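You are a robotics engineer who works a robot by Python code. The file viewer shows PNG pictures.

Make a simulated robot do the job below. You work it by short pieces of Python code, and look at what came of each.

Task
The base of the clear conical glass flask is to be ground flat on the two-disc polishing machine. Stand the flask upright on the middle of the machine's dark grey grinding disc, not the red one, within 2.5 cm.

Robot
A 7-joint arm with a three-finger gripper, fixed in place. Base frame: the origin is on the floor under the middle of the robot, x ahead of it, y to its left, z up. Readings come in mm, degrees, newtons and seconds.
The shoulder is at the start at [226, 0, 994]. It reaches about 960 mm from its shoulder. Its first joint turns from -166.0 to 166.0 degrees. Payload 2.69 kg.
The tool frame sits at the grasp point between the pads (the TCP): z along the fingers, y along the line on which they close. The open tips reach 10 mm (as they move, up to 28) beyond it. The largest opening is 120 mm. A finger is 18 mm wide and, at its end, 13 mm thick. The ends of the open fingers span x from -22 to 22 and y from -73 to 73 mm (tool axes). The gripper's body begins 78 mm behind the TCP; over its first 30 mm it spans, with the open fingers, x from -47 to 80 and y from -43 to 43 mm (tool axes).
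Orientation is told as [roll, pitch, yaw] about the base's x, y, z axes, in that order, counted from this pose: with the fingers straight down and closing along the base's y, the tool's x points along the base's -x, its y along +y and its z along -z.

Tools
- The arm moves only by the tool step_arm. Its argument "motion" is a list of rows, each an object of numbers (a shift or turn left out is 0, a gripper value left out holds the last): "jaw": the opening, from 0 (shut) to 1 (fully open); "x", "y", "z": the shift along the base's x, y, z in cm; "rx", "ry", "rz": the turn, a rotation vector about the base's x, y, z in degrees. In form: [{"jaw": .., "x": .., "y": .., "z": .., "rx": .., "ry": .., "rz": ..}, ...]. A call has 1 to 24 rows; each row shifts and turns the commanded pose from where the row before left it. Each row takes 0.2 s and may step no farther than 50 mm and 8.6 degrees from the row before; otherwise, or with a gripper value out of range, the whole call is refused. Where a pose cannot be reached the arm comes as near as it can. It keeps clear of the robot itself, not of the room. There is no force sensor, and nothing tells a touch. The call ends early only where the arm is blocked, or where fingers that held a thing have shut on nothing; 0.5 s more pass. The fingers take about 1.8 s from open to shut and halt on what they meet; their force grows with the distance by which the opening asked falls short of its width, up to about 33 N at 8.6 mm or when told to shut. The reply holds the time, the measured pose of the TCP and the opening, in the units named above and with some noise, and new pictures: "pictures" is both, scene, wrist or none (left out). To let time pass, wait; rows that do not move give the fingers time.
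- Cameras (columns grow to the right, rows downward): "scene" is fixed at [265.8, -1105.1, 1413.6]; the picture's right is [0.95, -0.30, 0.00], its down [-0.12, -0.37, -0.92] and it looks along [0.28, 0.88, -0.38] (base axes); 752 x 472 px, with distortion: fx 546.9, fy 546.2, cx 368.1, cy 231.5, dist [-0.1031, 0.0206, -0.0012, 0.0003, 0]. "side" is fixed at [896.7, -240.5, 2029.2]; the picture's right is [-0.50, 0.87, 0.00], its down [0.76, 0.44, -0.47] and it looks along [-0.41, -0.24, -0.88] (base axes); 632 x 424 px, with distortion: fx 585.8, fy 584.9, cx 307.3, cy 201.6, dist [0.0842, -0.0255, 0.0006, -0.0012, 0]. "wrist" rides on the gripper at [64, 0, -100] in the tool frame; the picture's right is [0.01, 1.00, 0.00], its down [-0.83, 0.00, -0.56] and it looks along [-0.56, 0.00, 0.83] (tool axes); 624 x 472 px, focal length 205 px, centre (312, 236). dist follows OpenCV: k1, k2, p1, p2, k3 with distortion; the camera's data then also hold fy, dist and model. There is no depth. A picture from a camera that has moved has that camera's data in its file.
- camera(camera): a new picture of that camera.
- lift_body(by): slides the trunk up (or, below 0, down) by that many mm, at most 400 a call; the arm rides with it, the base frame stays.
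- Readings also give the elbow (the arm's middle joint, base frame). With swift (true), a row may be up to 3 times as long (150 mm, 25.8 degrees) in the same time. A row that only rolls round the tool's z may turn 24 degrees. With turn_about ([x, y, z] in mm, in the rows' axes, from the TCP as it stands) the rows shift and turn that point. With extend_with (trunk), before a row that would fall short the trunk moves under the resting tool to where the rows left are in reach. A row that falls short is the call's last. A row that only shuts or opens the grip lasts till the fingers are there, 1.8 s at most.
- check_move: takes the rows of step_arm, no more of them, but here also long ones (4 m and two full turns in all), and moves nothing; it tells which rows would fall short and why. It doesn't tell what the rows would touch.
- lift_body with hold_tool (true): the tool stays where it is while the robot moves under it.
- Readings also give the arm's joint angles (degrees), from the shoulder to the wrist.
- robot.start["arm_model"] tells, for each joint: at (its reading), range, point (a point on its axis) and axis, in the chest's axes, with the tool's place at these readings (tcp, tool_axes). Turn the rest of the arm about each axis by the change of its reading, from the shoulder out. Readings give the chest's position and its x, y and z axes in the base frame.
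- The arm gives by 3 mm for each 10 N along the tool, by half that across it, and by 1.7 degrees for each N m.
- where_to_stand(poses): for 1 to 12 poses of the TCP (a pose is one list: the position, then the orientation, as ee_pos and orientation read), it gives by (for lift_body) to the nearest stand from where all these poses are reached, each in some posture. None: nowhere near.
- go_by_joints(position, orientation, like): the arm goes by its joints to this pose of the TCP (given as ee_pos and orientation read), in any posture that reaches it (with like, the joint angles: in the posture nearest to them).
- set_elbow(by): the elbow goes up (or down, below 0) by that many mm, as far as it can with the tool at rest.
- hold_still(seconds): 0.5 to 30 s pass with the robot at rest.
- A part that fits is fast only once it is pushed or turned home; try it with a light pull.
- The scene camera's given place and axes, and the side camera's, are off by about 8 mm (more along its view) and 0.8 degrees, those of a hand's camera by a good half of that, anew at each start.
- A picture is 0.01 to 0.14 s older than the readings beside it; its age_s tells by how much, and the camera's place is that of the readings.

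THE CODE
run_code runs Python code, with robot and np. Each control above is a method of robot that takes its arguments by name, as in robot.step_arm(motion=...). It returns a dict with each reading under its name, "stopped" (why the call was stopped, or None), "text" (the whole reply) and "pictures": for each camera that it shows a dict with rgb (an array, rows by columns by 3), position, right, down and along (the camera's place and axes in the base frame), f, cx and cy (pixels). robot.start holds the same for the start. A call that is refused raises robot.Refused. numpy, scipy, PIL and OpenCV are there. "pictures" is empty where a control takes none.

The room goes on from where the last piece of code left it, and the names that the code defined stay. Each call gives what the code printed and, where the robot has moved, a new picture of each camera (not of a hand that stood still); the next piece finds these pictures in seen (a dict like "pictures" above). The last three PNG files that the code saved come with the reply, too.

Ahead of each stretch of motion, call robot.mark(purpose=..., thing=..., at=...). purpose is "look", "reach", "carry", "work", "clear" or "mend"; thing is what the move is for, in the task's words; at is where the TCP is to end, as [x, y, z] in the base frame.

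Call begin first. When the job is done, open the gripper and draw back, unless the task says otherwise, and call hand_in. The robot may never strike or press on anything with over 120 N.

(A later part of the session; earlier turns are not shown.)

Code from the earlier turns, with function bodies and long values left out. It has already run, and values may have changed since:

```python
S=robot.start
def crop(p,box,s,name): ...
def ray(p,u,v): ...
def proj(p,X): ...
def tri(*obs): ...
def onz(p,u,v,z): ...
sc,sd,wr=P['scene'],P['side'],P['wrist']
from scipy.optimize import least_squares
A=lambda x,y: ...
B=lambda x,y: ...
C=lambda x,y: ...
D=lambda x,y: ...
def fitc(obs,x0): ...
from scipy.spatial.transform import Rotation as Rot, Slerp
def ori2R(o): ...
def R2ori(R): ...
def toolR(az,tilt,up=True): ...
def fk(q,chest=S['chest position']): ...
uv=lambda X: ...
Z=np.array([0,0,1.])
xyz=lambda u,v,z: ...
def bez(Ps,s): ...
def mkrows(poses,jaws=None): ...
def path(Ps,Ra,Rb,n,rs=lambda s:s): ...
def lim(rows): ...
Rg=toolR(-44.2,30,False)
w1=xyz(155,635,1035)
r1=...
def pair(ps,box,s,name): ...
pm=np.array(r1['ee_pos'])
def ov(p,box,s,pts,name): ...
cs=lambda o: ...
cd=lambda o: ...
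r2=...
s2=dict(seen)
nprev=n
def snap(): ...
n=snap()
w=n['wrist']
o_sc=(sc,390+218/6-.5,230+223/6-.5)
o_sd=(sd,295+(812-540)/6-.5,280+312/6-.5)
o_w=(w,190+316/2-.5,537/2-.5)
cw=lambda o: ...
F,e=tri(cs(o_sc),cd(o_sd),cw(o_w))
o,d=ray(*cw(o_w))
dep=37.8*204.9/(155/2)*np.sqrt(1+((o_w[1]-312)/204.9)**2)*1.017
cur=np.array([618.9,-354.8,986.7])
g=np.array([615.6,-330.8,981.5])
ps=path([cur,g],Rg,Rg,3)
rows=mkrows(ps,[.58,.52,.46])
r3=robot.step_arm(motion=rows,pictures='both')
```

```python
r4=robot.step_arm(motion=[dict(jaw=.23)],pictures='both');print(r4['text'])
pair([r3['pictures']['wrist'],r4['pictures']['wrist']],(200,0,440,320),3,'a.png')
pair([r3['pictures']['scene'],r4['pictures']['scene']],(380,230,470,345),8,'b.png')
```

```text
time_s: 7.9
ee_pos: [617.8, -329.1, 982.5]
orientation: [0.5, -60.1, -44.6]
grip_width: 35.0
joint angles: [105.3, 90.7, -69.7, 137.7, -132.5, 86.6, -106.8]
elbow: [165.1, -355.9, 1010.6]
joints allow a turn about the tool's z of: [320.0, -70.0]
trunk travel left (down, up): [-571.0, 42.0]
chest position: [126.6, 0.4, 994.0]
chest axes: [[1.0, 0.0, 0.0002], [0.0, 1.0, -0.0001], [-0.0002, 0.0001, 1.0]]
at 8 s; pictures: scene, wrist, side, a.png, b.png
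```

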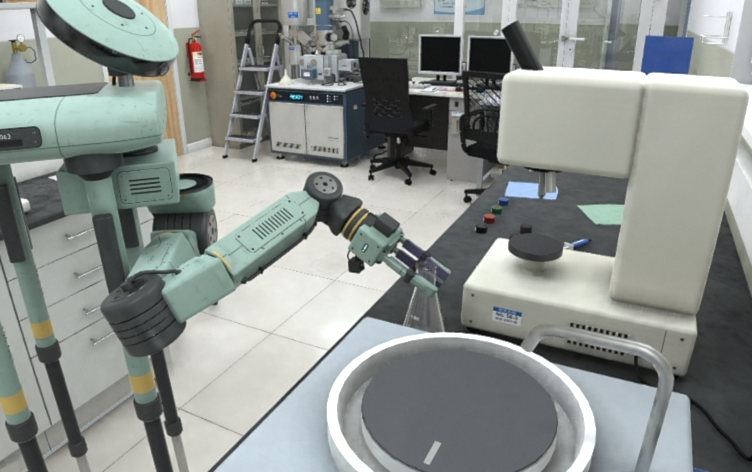

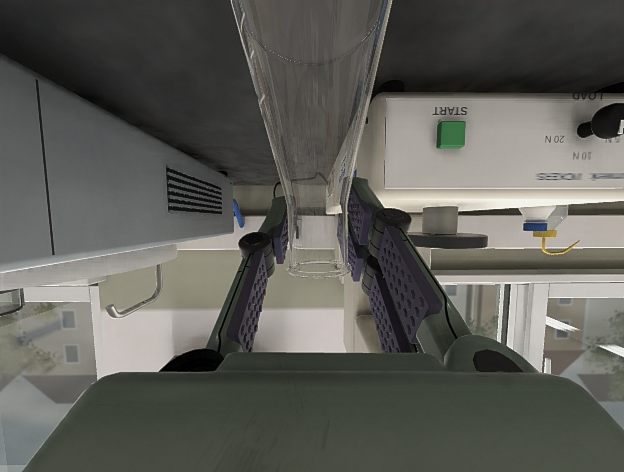

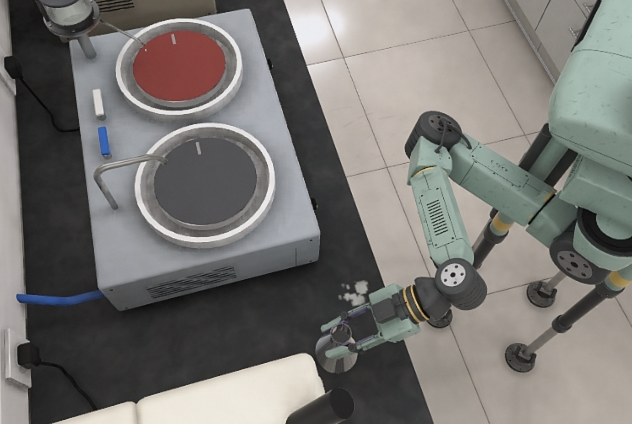

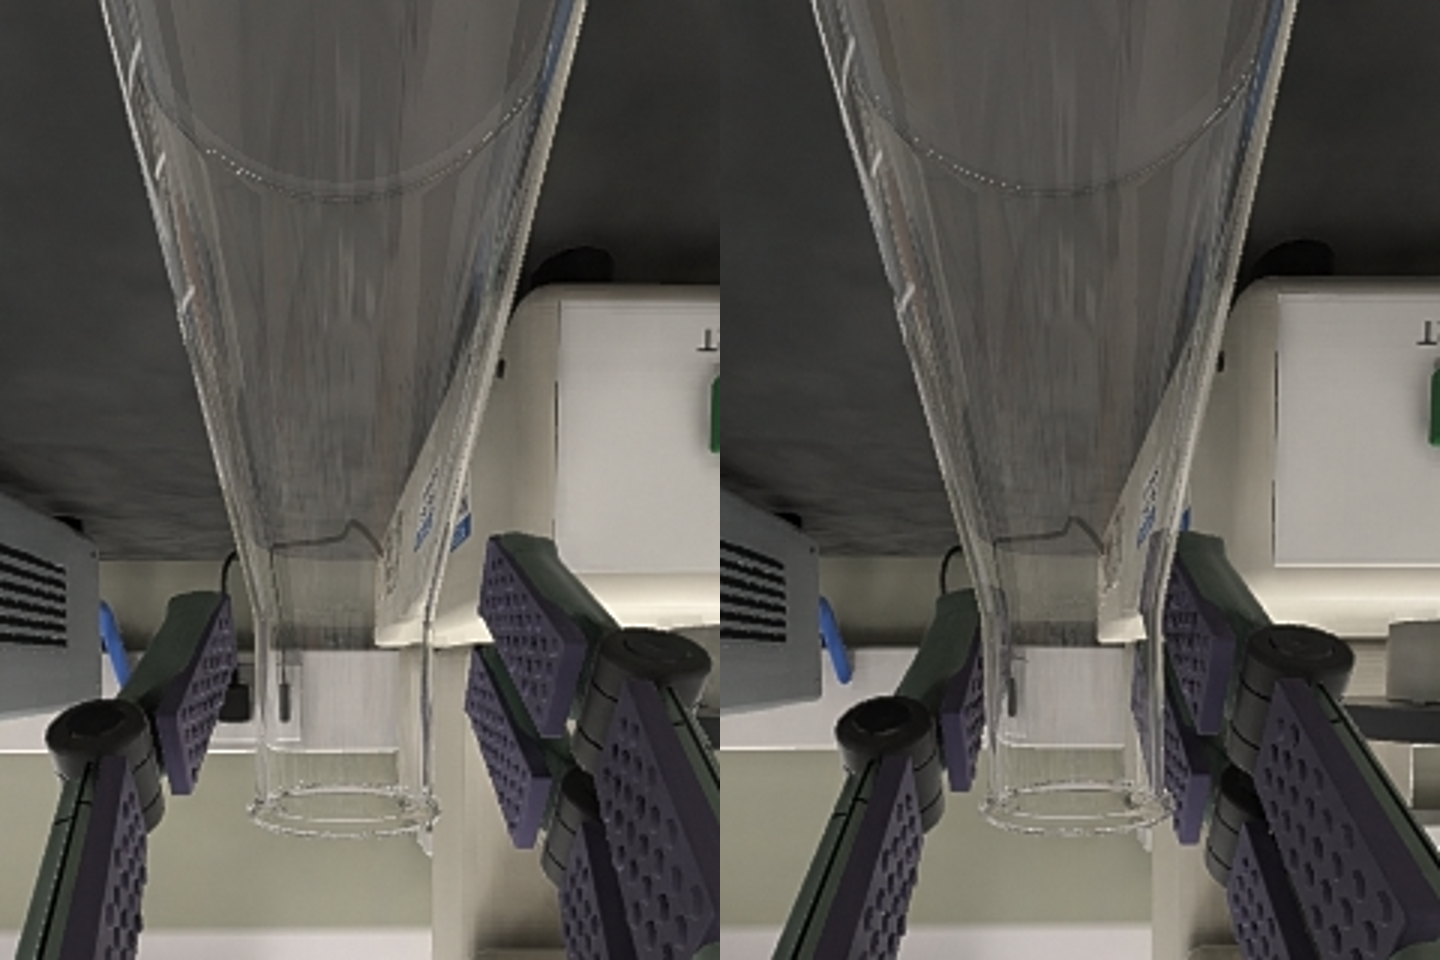

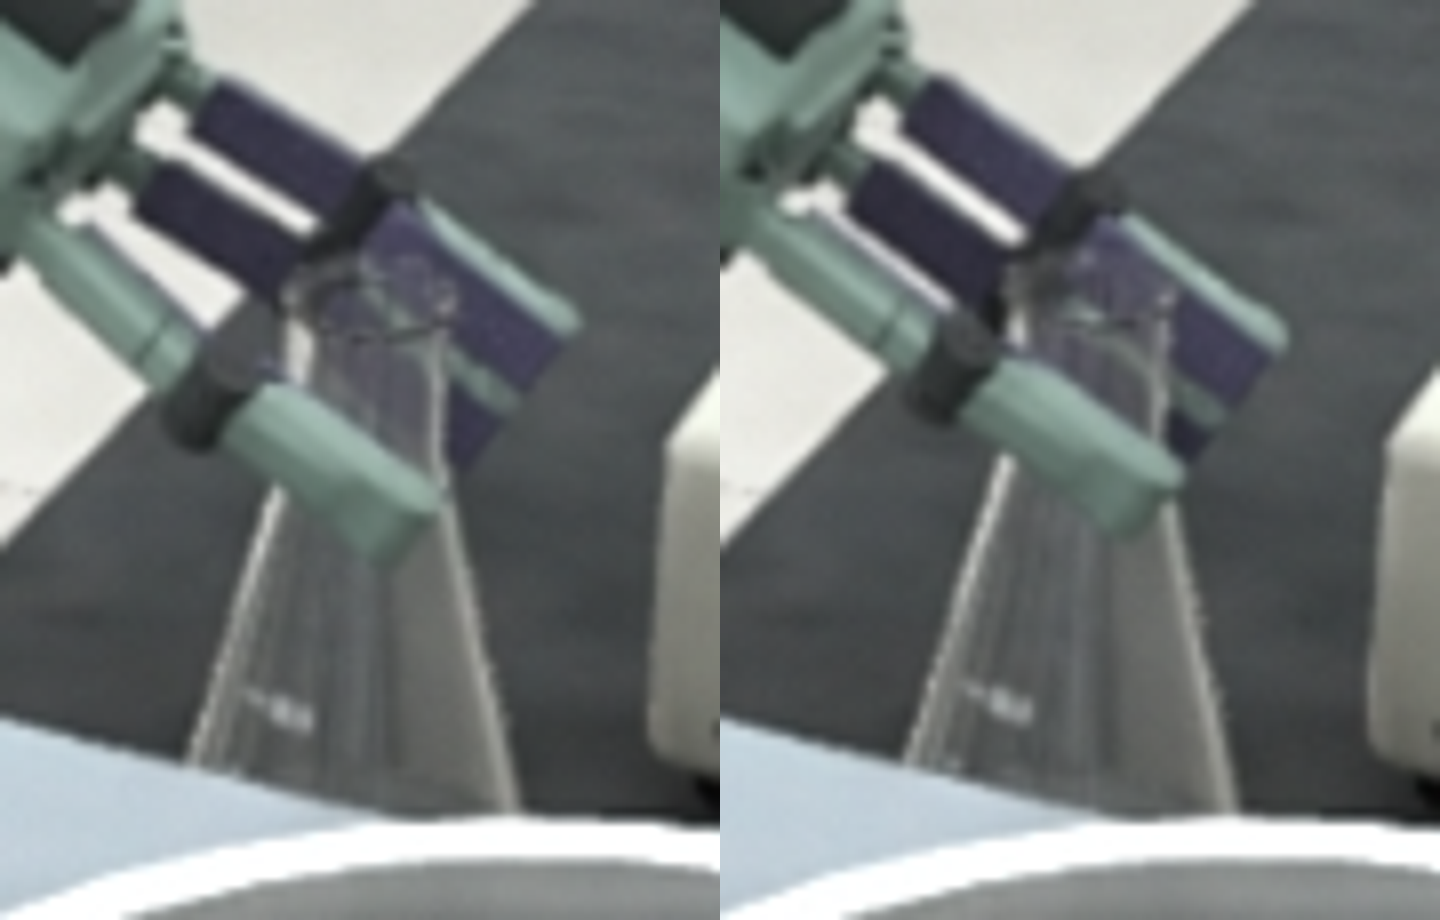

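```python
csp=lambda pts:[(u+.7,v-1.5) for u,v in pts];cdp=lambda pts:[(u+1.5,v+1.5) for u,v in pts]
dsc=[A(185,320),A(460,146),A(774,360),A(220,232),A(300,175),A(620,180),A(720,255),A(230,425),A(330,495),A(700,490),A(755,430)]
dsd=[D(296,335),D(708,305),D(520,151),D(480,499),D(350,222),D(640,190),D(650,437),D(350,452)]
DC=fitc([(sc,csp(dsc)),(sd,cdp(dsd))],[500,-700,1050,100])[0];print(DC,uv(DC))
Rp=toolR(-58,30,False)
hov=np.array([DC[0],DC[1],DC[2]+123+25])
ps=path([g,g+Z*190,xyz(130,690,1245),hov+xyz(60,-30,45),hov],Rg,Rp,22,rs=lambda s:(s-.2)/.75)
rows=mkrows(ps);print(lim(rows))
ok=True
for p,R in ps:
    u,v,z=uv(p);b=z-123;rr=np.hypot(*(p[:2]-DC[:2]))
    print(u,v,b,round(rr))
    if u<-9+43+25 and b<1005+30: ok=False
    if 70<rr<135+43+20 and b<1038+25: ok=False
ck=robot.check_move(motion=rows)['text'];print(ck,ok)
if ok and 'every row' in ck:
    robot.mark(purpose='carry',thing='clear conical glass flask',at=[round(DC[0]),round(DC[1]),round(DC[2]+123)])
    r5=robot.step_arm(motion=rows,pictures='both');print(r5['text'])
```

```text
[ 490.7 -702.2 1033.5  100.1] (-161, 841, 1034)
(np.float64(3.5340155602373904), np.float64(1.1889))
192 672 859 392
192 672 865 392
192 672 877 392
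191 672 893 391
189 673 914 389
186 674 938 386
180 676 965 380
170 680 993 369
155 687 1020 352
134 696 1045 329
107 708 1064 300
78 722 1077 267
47 737 1086 233
16 752 1090 198
-15 767 1092 165
-43 781 1091 132
-70 795 1088 102
-94 807 1084 75
-116 818 1079 51
-133 827 1073 32
-147 834 1067 16
-156 839 1062 6
-161 841 1059 0
every row is in reach True
time_s: 12.7
ee_pos: [490.6, -702.2, 1181.7]
orientation: [0.5, -60.0, -58.1]
grip_width: 35.0
joint angles: [105.0, 99.8, -52.6, 69.9, -115.7, 72.2, -159.5]
elbow: [161.9, -345.9, 1076.5]
joints allow a turn about the tool's z of: [350.0, -10.0]
trunk travel left (down, up): [-571.0, 42.0]
chest position: [126.7, 0.2, 994.2]
chest axes: [[1.0, 0.0, 0.0], [0.0, 1.0, 0.0001], [0.0, -0.0001, 1.0]]
at 13 s; pictures: scene, wrist, side
```

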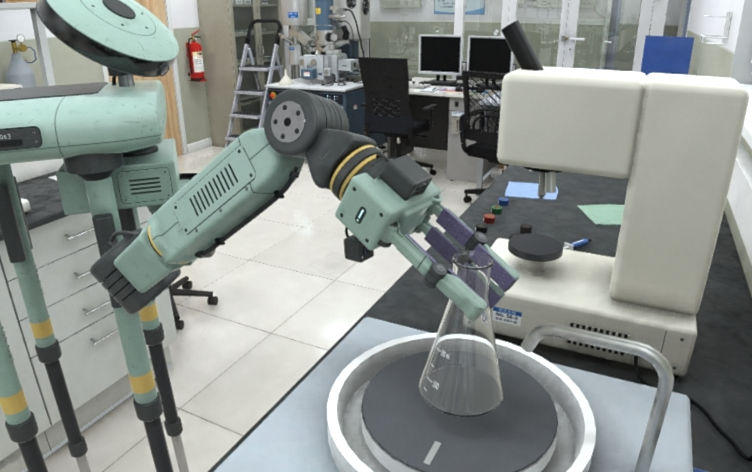

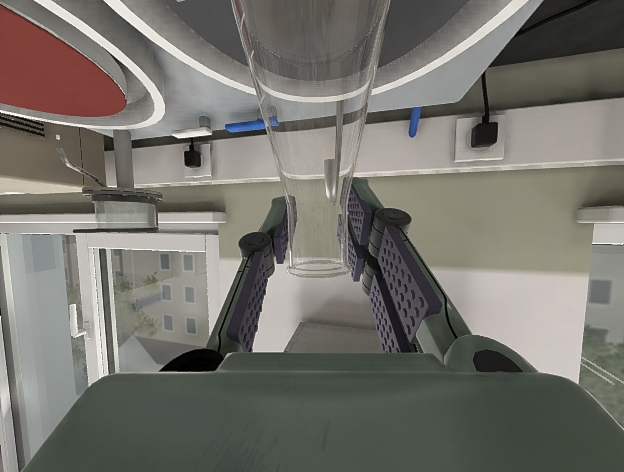

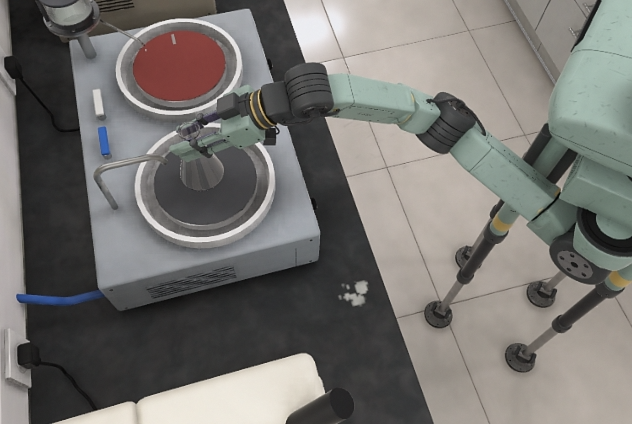

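```python
s5=dict(seen)
crop(s5['scene'],(400,240,540,430),6,'a.png')
crop(s5['side'],(150,105,270,235),8,'b.png')
pair([r4['pictures']['wrist'],s5['wrist']],(190,0,440,300),3,'c.png')
```

```text
at 13 s; pictures: a.png, b.png, c.png
```

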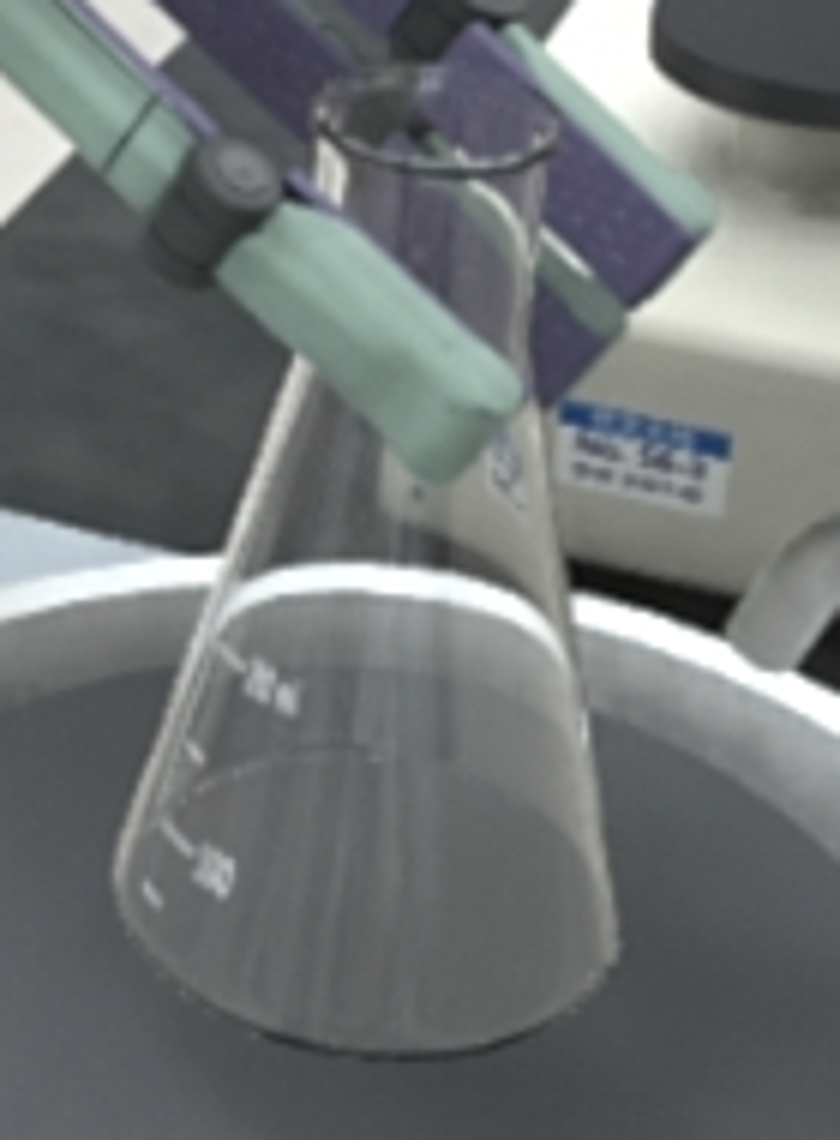

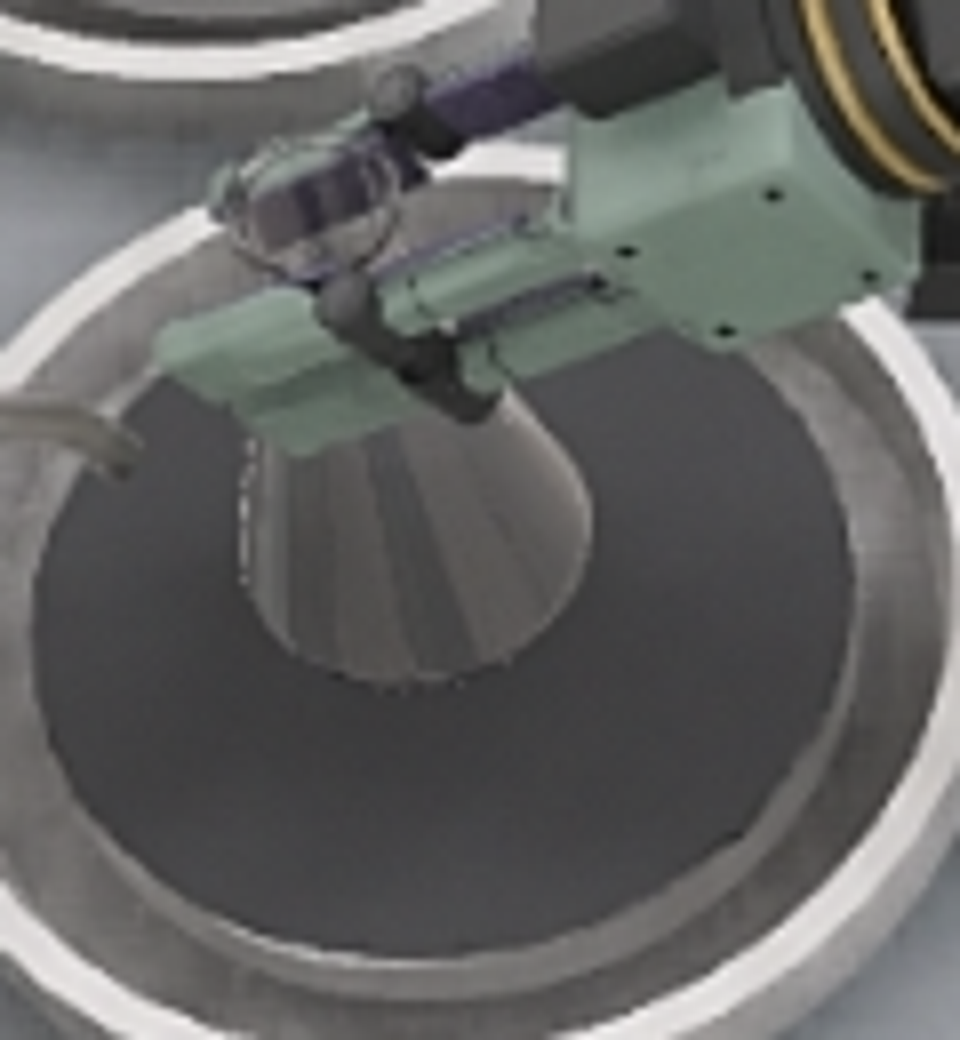

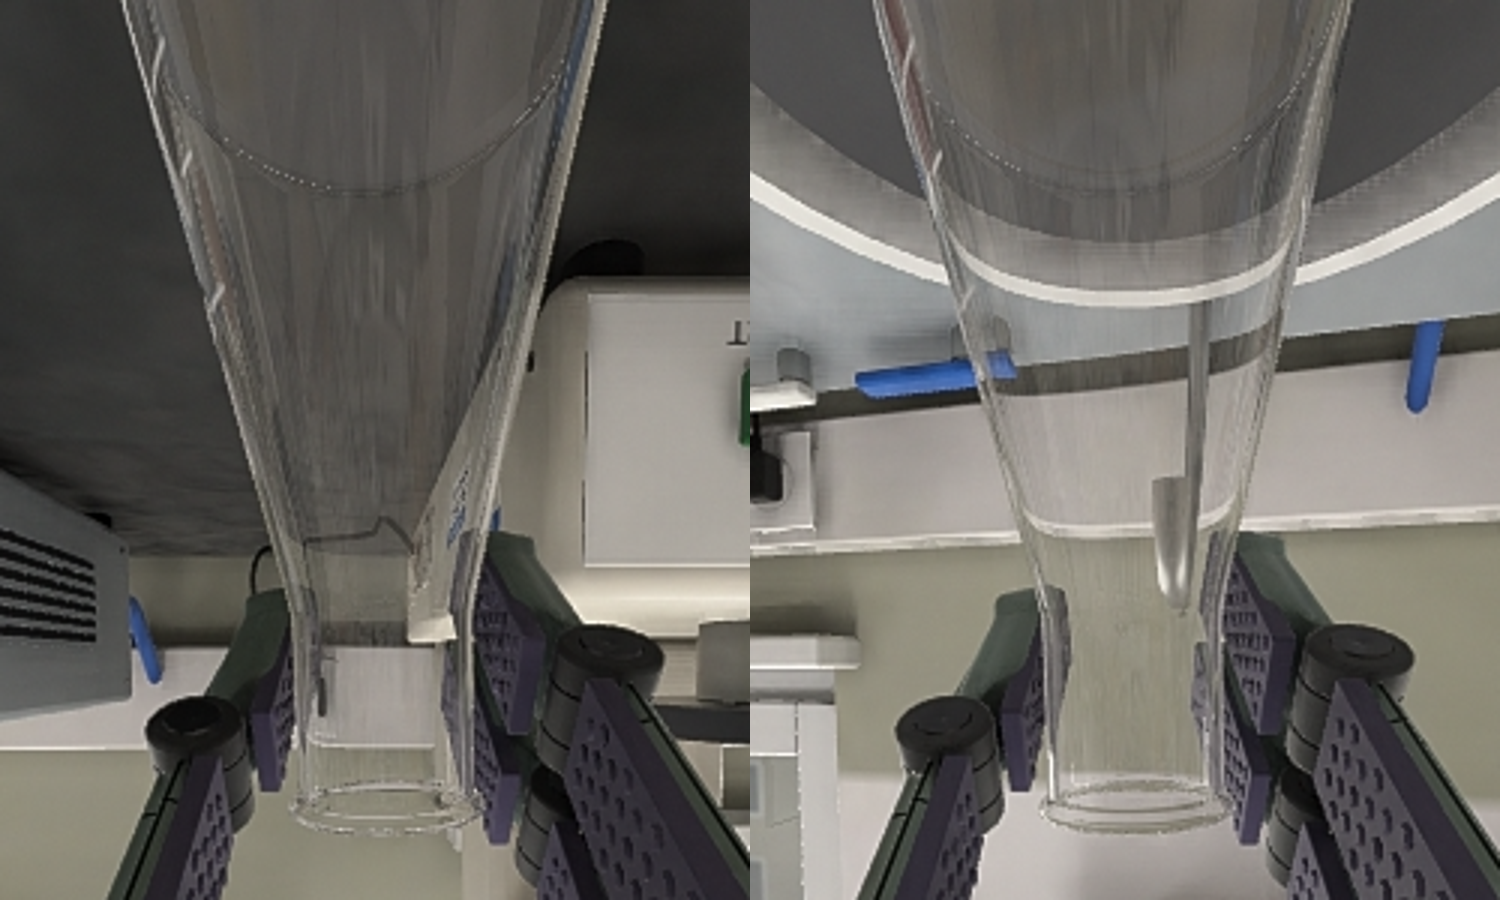

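```python
E=lambda x,y:(400+x/6-.5,240+y/6-.5);G=lambda x,y:(150+x/8-.5,105+y/8-.5)
bs=[E(113,885),E(140,950),E(250,1030),E(390,1058),E(520,1033),E(600,980),E(620,940),E(330,745),E(230,772)]
bd=[G(243,560),G(275,635),G(340,675),G(420,686),G(505,660),G(570,595),G(593,520)]
Bc=fitc([(sc,csp(bs)),(sd,cdp(bd))],[490,-700,1060,42]);print('base',Bc)
Mo=tri(cs((sc,*E(437,118))),cd((sd,*G(316,208))));print('mouth',Mo)
ax=Mo[0]-Bc[0][:3];print(ax,np.degrees(ax[:2]/ax[2]))
# subpixel disc edge in the start pictures
from scipy.ndimage import map_coordinates
def edge(p,c,off,angs):
    gr=p['rgb'].astype(float).mean(2);out=[]
    for a in np.radians(angs):
        rr=np.linspace(c[3]-6,c[3]+6,49);q=proj(p,np.c_[c[0]+rr*np.cos(a),c[1]+rr*np.sin(a),np.full(49,c[2])])-off
        if q[:,1].max()>gr.shape[0]-2 or q[:,1].min()<1: continue
        s=map_coordinates(gr,[q[:,1],q[:,0]],order=3);d=np.gradient(s);i=d.argmax()
        if s[min(48,i+8)]-s[max(0,i-8)]>14 and 3<i<45: out.append(tuple(q[i]+off))
    return out
e1=edge(sc,DC,np.array([.7,-1.5]),range(0,360,6));e2=edge(sd,DC,np.array([1.5,1.5]),range(0,360,6))
D2=fitc([(sc,e1),(sd,e2)],DC);print('disc',D2[0],D2[1].std(),len(e1),len(e2))
w=s5['wrist'];print('wrist far edge', [np.hypot(*(onz(w,190+380/3-.5-4,242/3-.5,z)[:2]-D2[0][:2])) for z in (1030,1034,1038)])
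```

```text
base (array([ 489.3, -706.9, 1056.5,   41.3]), array([-0. , -0.7, -0.7, -0.3, -0.1,  1.9,  2.8,  1.1, -2.6, -1.3, -1.4,
       -1.6, -0.6,  0.3,  0.8,  2.4]))
mouth (array([ 492.3, -702.9, 1200.5]), [1.3, 1.3])
[  3.   4. 144.] [1.19366207 1.59154943]
disc [ 490.  -702.3 1033.3  100.4] 1.7462645251395843 36 58
wrist far edge [np.float64(98.37093066551722), np.float64(92.35025717343734), np.float64(86.27589466357335)]
at 13 s; pictures: none, as the robot has not moved
```

```python
print(D2[1])
for nm,p,e in (('sc',sc,e1),('sd',sd,e2)):
  for z in (1029,1033.3):
    X=np.array([ (lambda o,d:o+d*(z-o[2])/d[2])(*ray(p,*q)) for q in e]);s=least_squares(lambda x:np.hypot(X[:,0]-x[0],X[:,1]-x[1])-x[2],[490,-702,100]);print(nm,z,s.x.round(1),s.fun.std().round(2))
th=np.radians(np.arange(0,360,6))
circ=lambda c:np.c_[c[0]+c[3]*np.cos(th),c[1]+c[3]*np.sin(th),np.full(len(th),c[2])]
pts=np.vstack([circ(D2[0]),circ(Bc[0]),circ([490,-702.3,1035,135.2])]);pts=pts[(pts-w['position'])@w['along']>30]
ov(w,(60,0,560,200),3,pts,'a.png')
sc2=dict(s5['scene']);sc2['cx']-=.7;sc2['cy']+=1.5
ov(sc2,(320,320,610,472),5,np.vstack([circ(D2[0]),circ(Bc[0])]),'b.png')
sd2=dict(s5['side']);sd2['cx']-=1.5;sd2['cy']-=1.5
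ov(sd2,(140,120,270,240),8,np.vstack([circ(D2[0]),circ(Bc[0])]),'c.png')
```

```text
[ 2.3  1.8  1.5  1.3  1.3  1.3  0.5  0.4  0.4 -2.7 -2.8 -2.4 -2.2 -1.7
 -0.5 -0.3 -0.1 -0.1  1.2  1.4  1.9  1.9  1.5  3.9  4.3  2.4  2.2  2.3
  2.1  2.2  2.5  2.   2.4  2.9  3.2  2.2 -2.1 -2.4 -1.9 -2.2 -2.7 -2.
 -1.5 -1.8 -1.1 -1.2 -0.3  0.9  0.4  1.1  1.   0.7  1.1  1.5  1.   0.6
  1.3  1.5  0.7  0.7  0.7  0.9  0.3  0.3  0.1  0.1 -0.2 -0.2  0.3 -0.6
 -1.1 -0.8 -1.2 -0.6  2.4 -1.  -1.2 -1.1 -1.3 -3.5 -1.4 -1.6 -1.  -1.7
 -1.7 -1.9 -1.8 -2.  -1.5 -1.7 -1.7 -2.4 -2.6 -2.6]
sc 1029 [ 493.6 -699.9  102.4] 0.78
sc 1033.3 [ 491.1 -704.5  101.2] 0.77
sd 1029 [ 487.  -703.3  100.2] 0.76
sd 1033.3 [ 488.8 -701.3   99.8] 0.76
at 13 s; pictures: a.png, b.png, c.png
```

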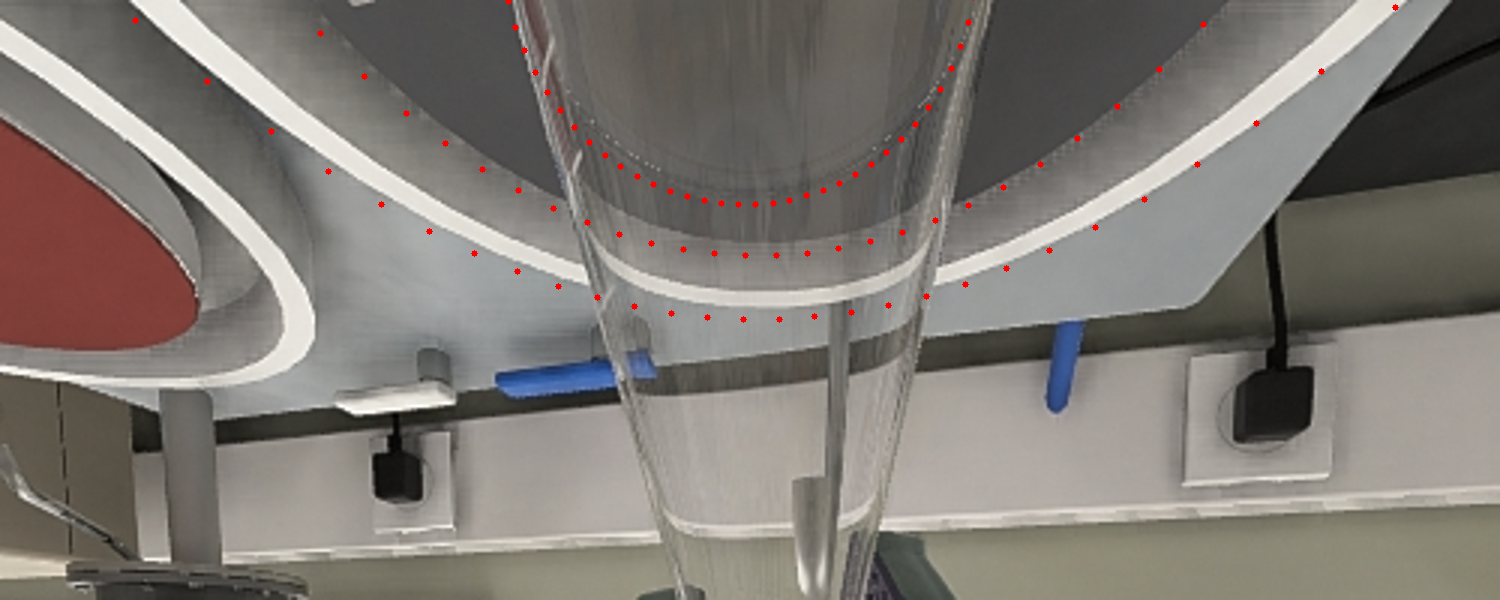

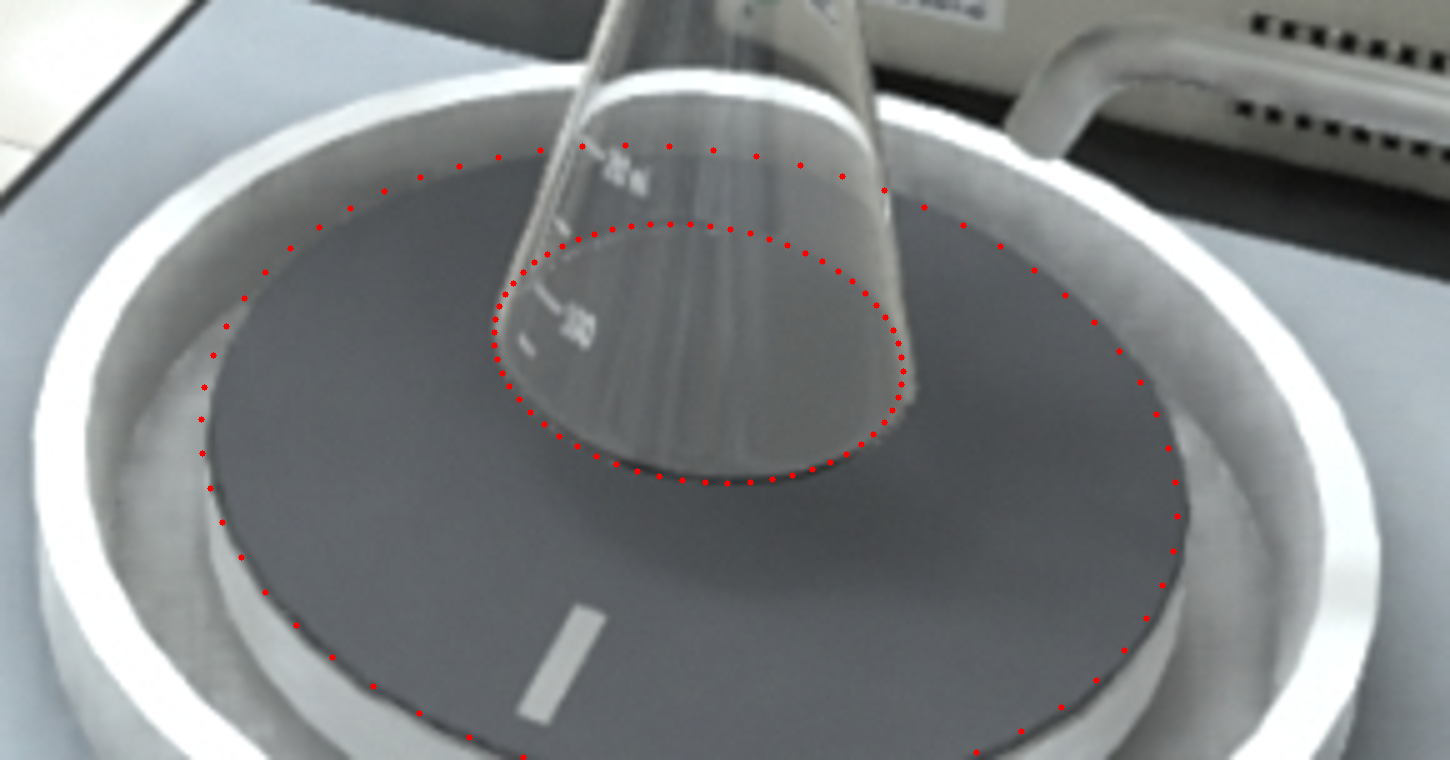

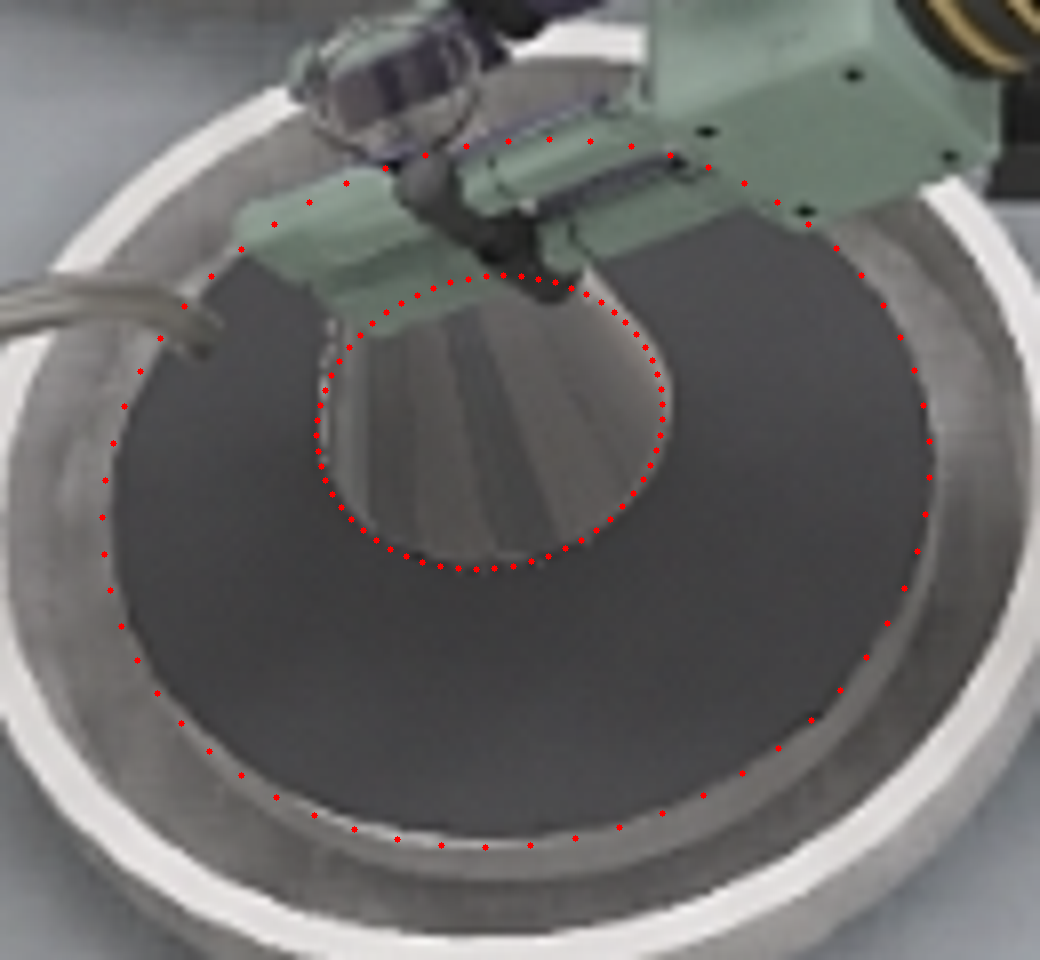

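```python
dR=Rot.from_rotvec([1.25,-1.35,0],degrees=True).as_matrix()
b0=Bc[0][:3];b1=np.array([490,-702.6,b0[2]-24.3])
end=b1+dR@(hov-b0);print(end)
sl=Slerp([0,1],Rot.from_matrix([Rp,dR@Rp]))
fz=[0,.15,.42,.68,.85,.95,1];fx=[0,.3,.7,1,1,1,1]
ps=[(hov+(end-hov)*np.array([a,a,b]),sl(a).as_matrix()) for a,b in zip(fx,fz)]
rows=mkrows(ps);ck=robot.check_move(motion=rows)['text'];print(ck)
if 'every row' in ck:
    robot.mark(purpose='carry',thing='clear conical glass flask',at=end.round().tolist())
    r6=robot.step_arm(motion=rows,pictures='both');print(r6['text'])
    n=snap()
    print((n['wrist']['position']-ori2R(r6['orientation'])@np.array([64,0,-100])).round(1),R2ori(dR@Rp))
    pair([s5['scene'],n['scene']],(400,240,530,450),5,'a.png')
    crop(n['side'],(150,105,270,235),8,'b.png')
    pair([s5['wrist'],n['wrist']],(190,0,440,300),3,'c.png')
```

```text
[ 488.45366654 -700.62808654 1157.27106144]
every row is in reach
time_s: 14.1
ee_pos: [488.6, -699.5, 1160.1]
orientation: [3.8, -59.8, -61.2]
grip_width: 35.0
joint angles: [106.6, 97.3, -52.9, 73.3, -116.0, 71.6, -157.3]
elbow: [151.3, -347.2, 1061.4]
joints allow a turn about the tool's z of: [350.0, -20.0]
trunk travel left (down, up): [-571.0, 42.0]
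chest position: [126.7, 0.4, 994.3]
chest axes: [[1.0, 0.0, 0.0], [0.0, 1.0, -0.0001], [0.0, 0.0001, 1.0]]
[ 488.2 -700.1 1158.4] [  3.57383065 -59.6065668  -61.08914633]
at 14 s; pictures: scene, wrist, side, a.png, b.png, c.png
```

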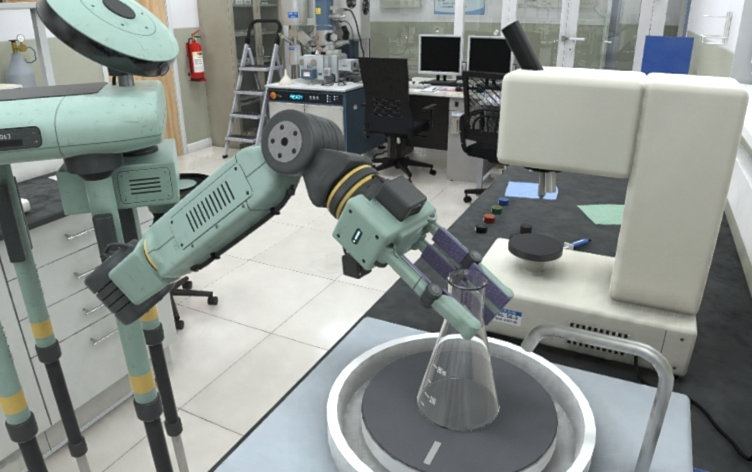

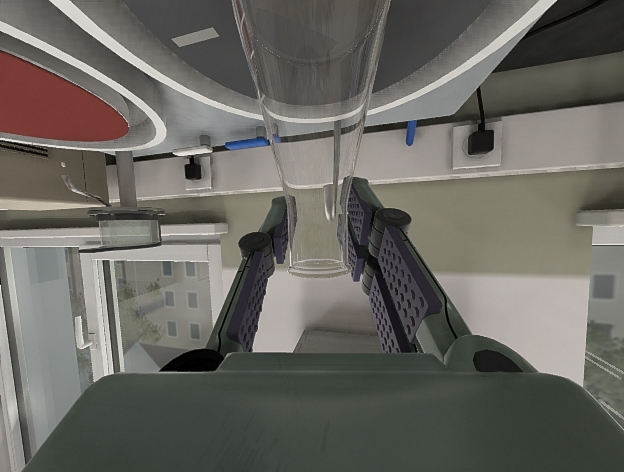

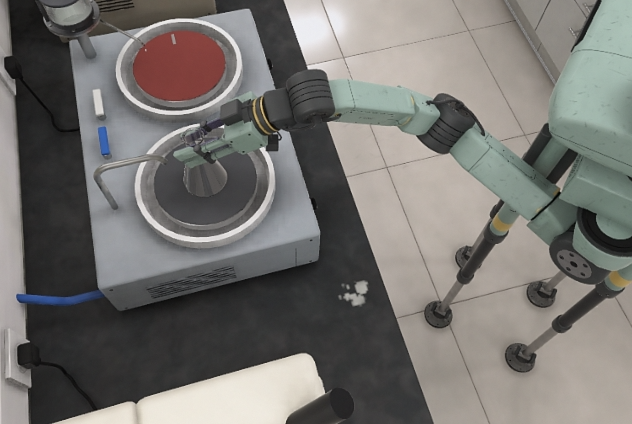

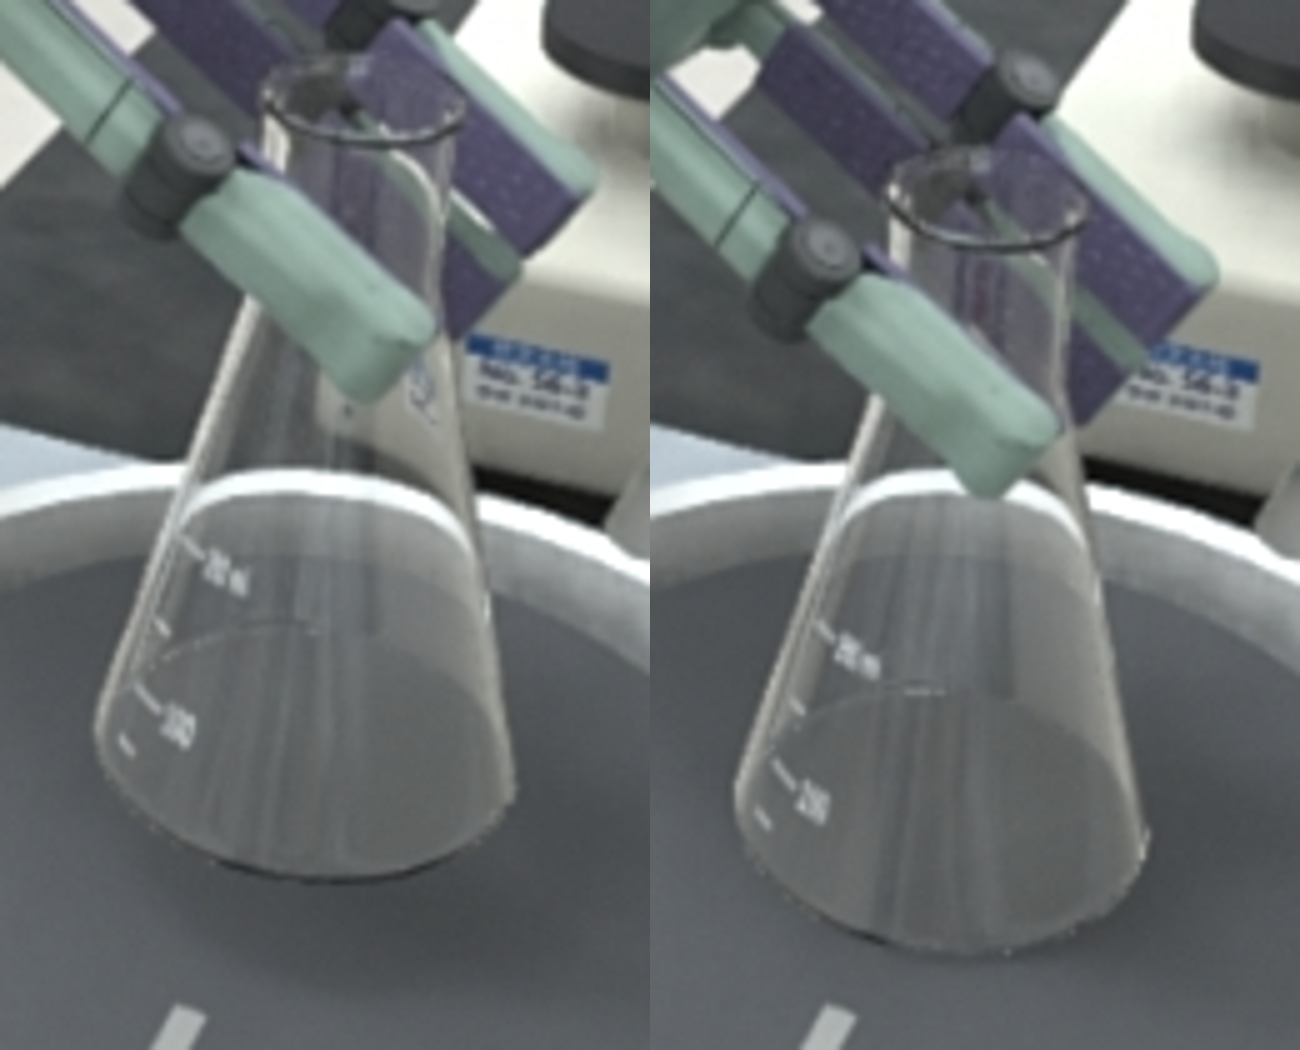

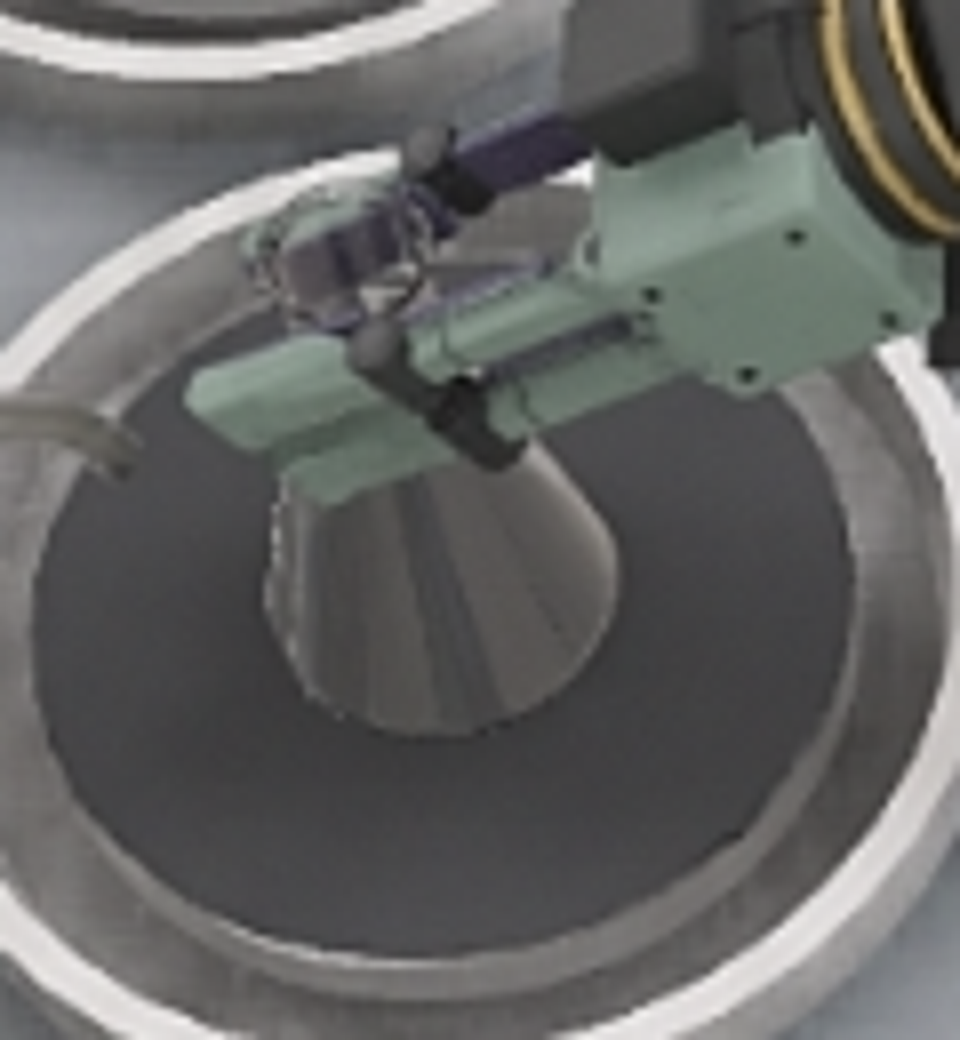

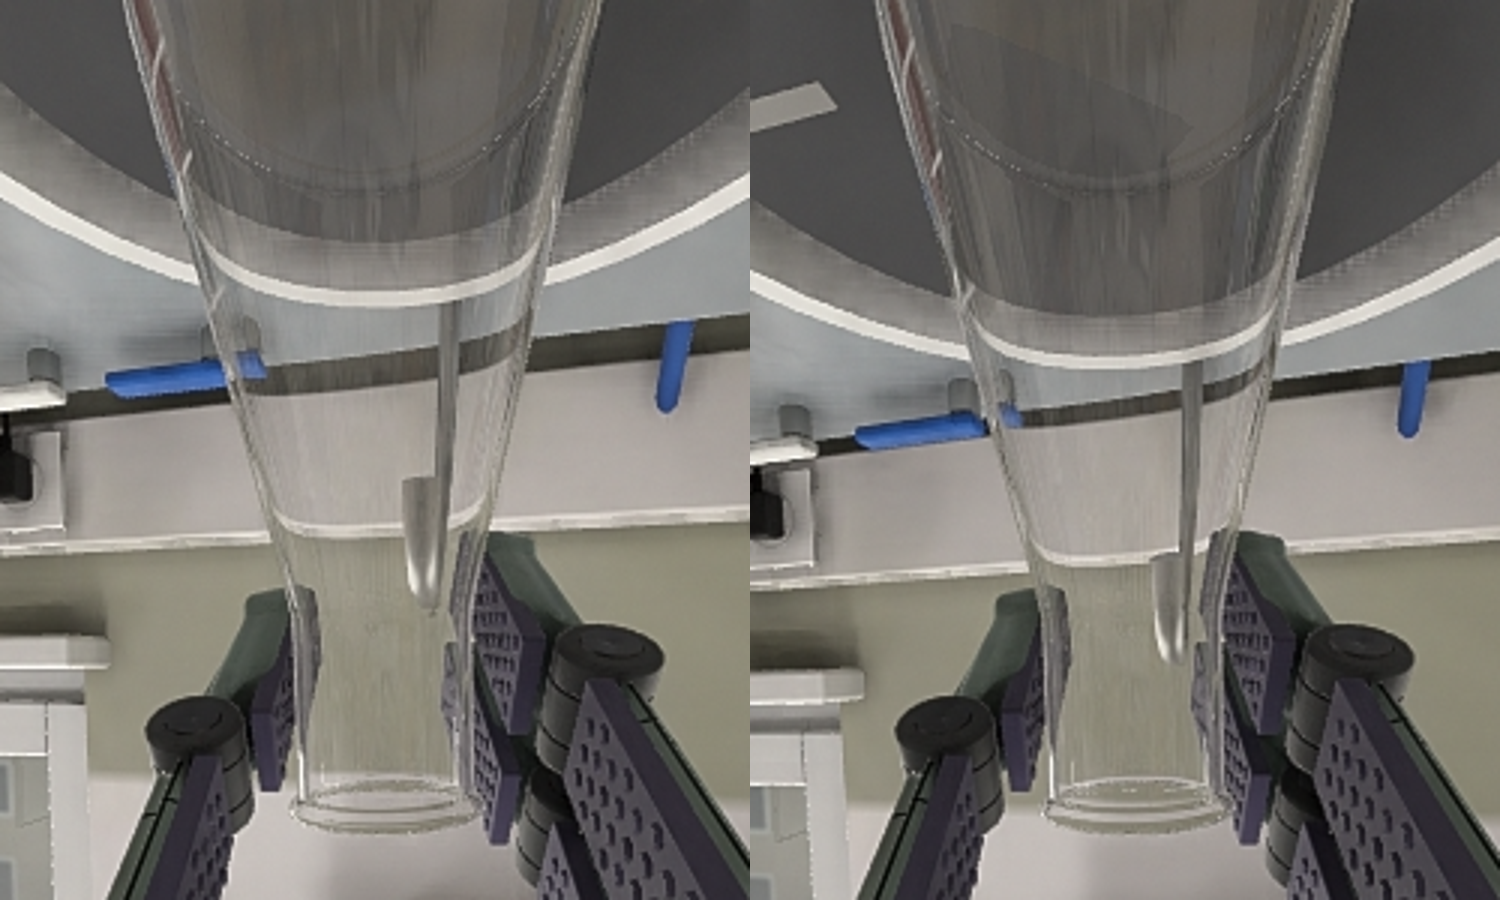

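```python
Re=dR@Rp;back=end-Re[:,2]*140
ps=path([end,back],Re,Re,7)
rows=[dict(jaw=.62)]+mkrows(ps,[.68,.76,.85,.93,1,1,1])
ck=robot.check_move(motion=rows)['text'];print(ck,back)
if 'every row' in ck:
    robot.mark(purpose='clear',thing='clear conical glass flask',at=back.round().tolist())
    r7=robot.step_arm(motion=rows,pictures='both');print(r7['text'])
    n=snap()
    crop(n['scene'],(340,240,580,472),5,'a.png')
    crop(n['side'],(150,105,270,235),8,'b.png')
```

```text
every row is in reach [ 422.5467258  -599.34257525 1227.96420371]
time_s: 16.9
ee_pos: [423.3, -597.6, 1229.8]
orientation: [3.4, -59.6, -60.9]
grip_width: 119.8
joint angles: [117.4, 100.7, -43.8, 89.3, -109.0, 83.8, -151.3]
elbow: [87.2, -318.8, 1084.6]
joints allow a turn about the tool's z of: [350.0, -20.0]
trunk travel left (down, up): [-571.0, 42.0]
chest position: [126.7, 0.2, 994.2]
chest axes: [[1.0, 0.0, 0.0], [0.0, 1.0, 0.0001], [0.0, -0.0001, 1.0]]
at 17 s; pictures: scene, wrist, side, a.png, b.png
```

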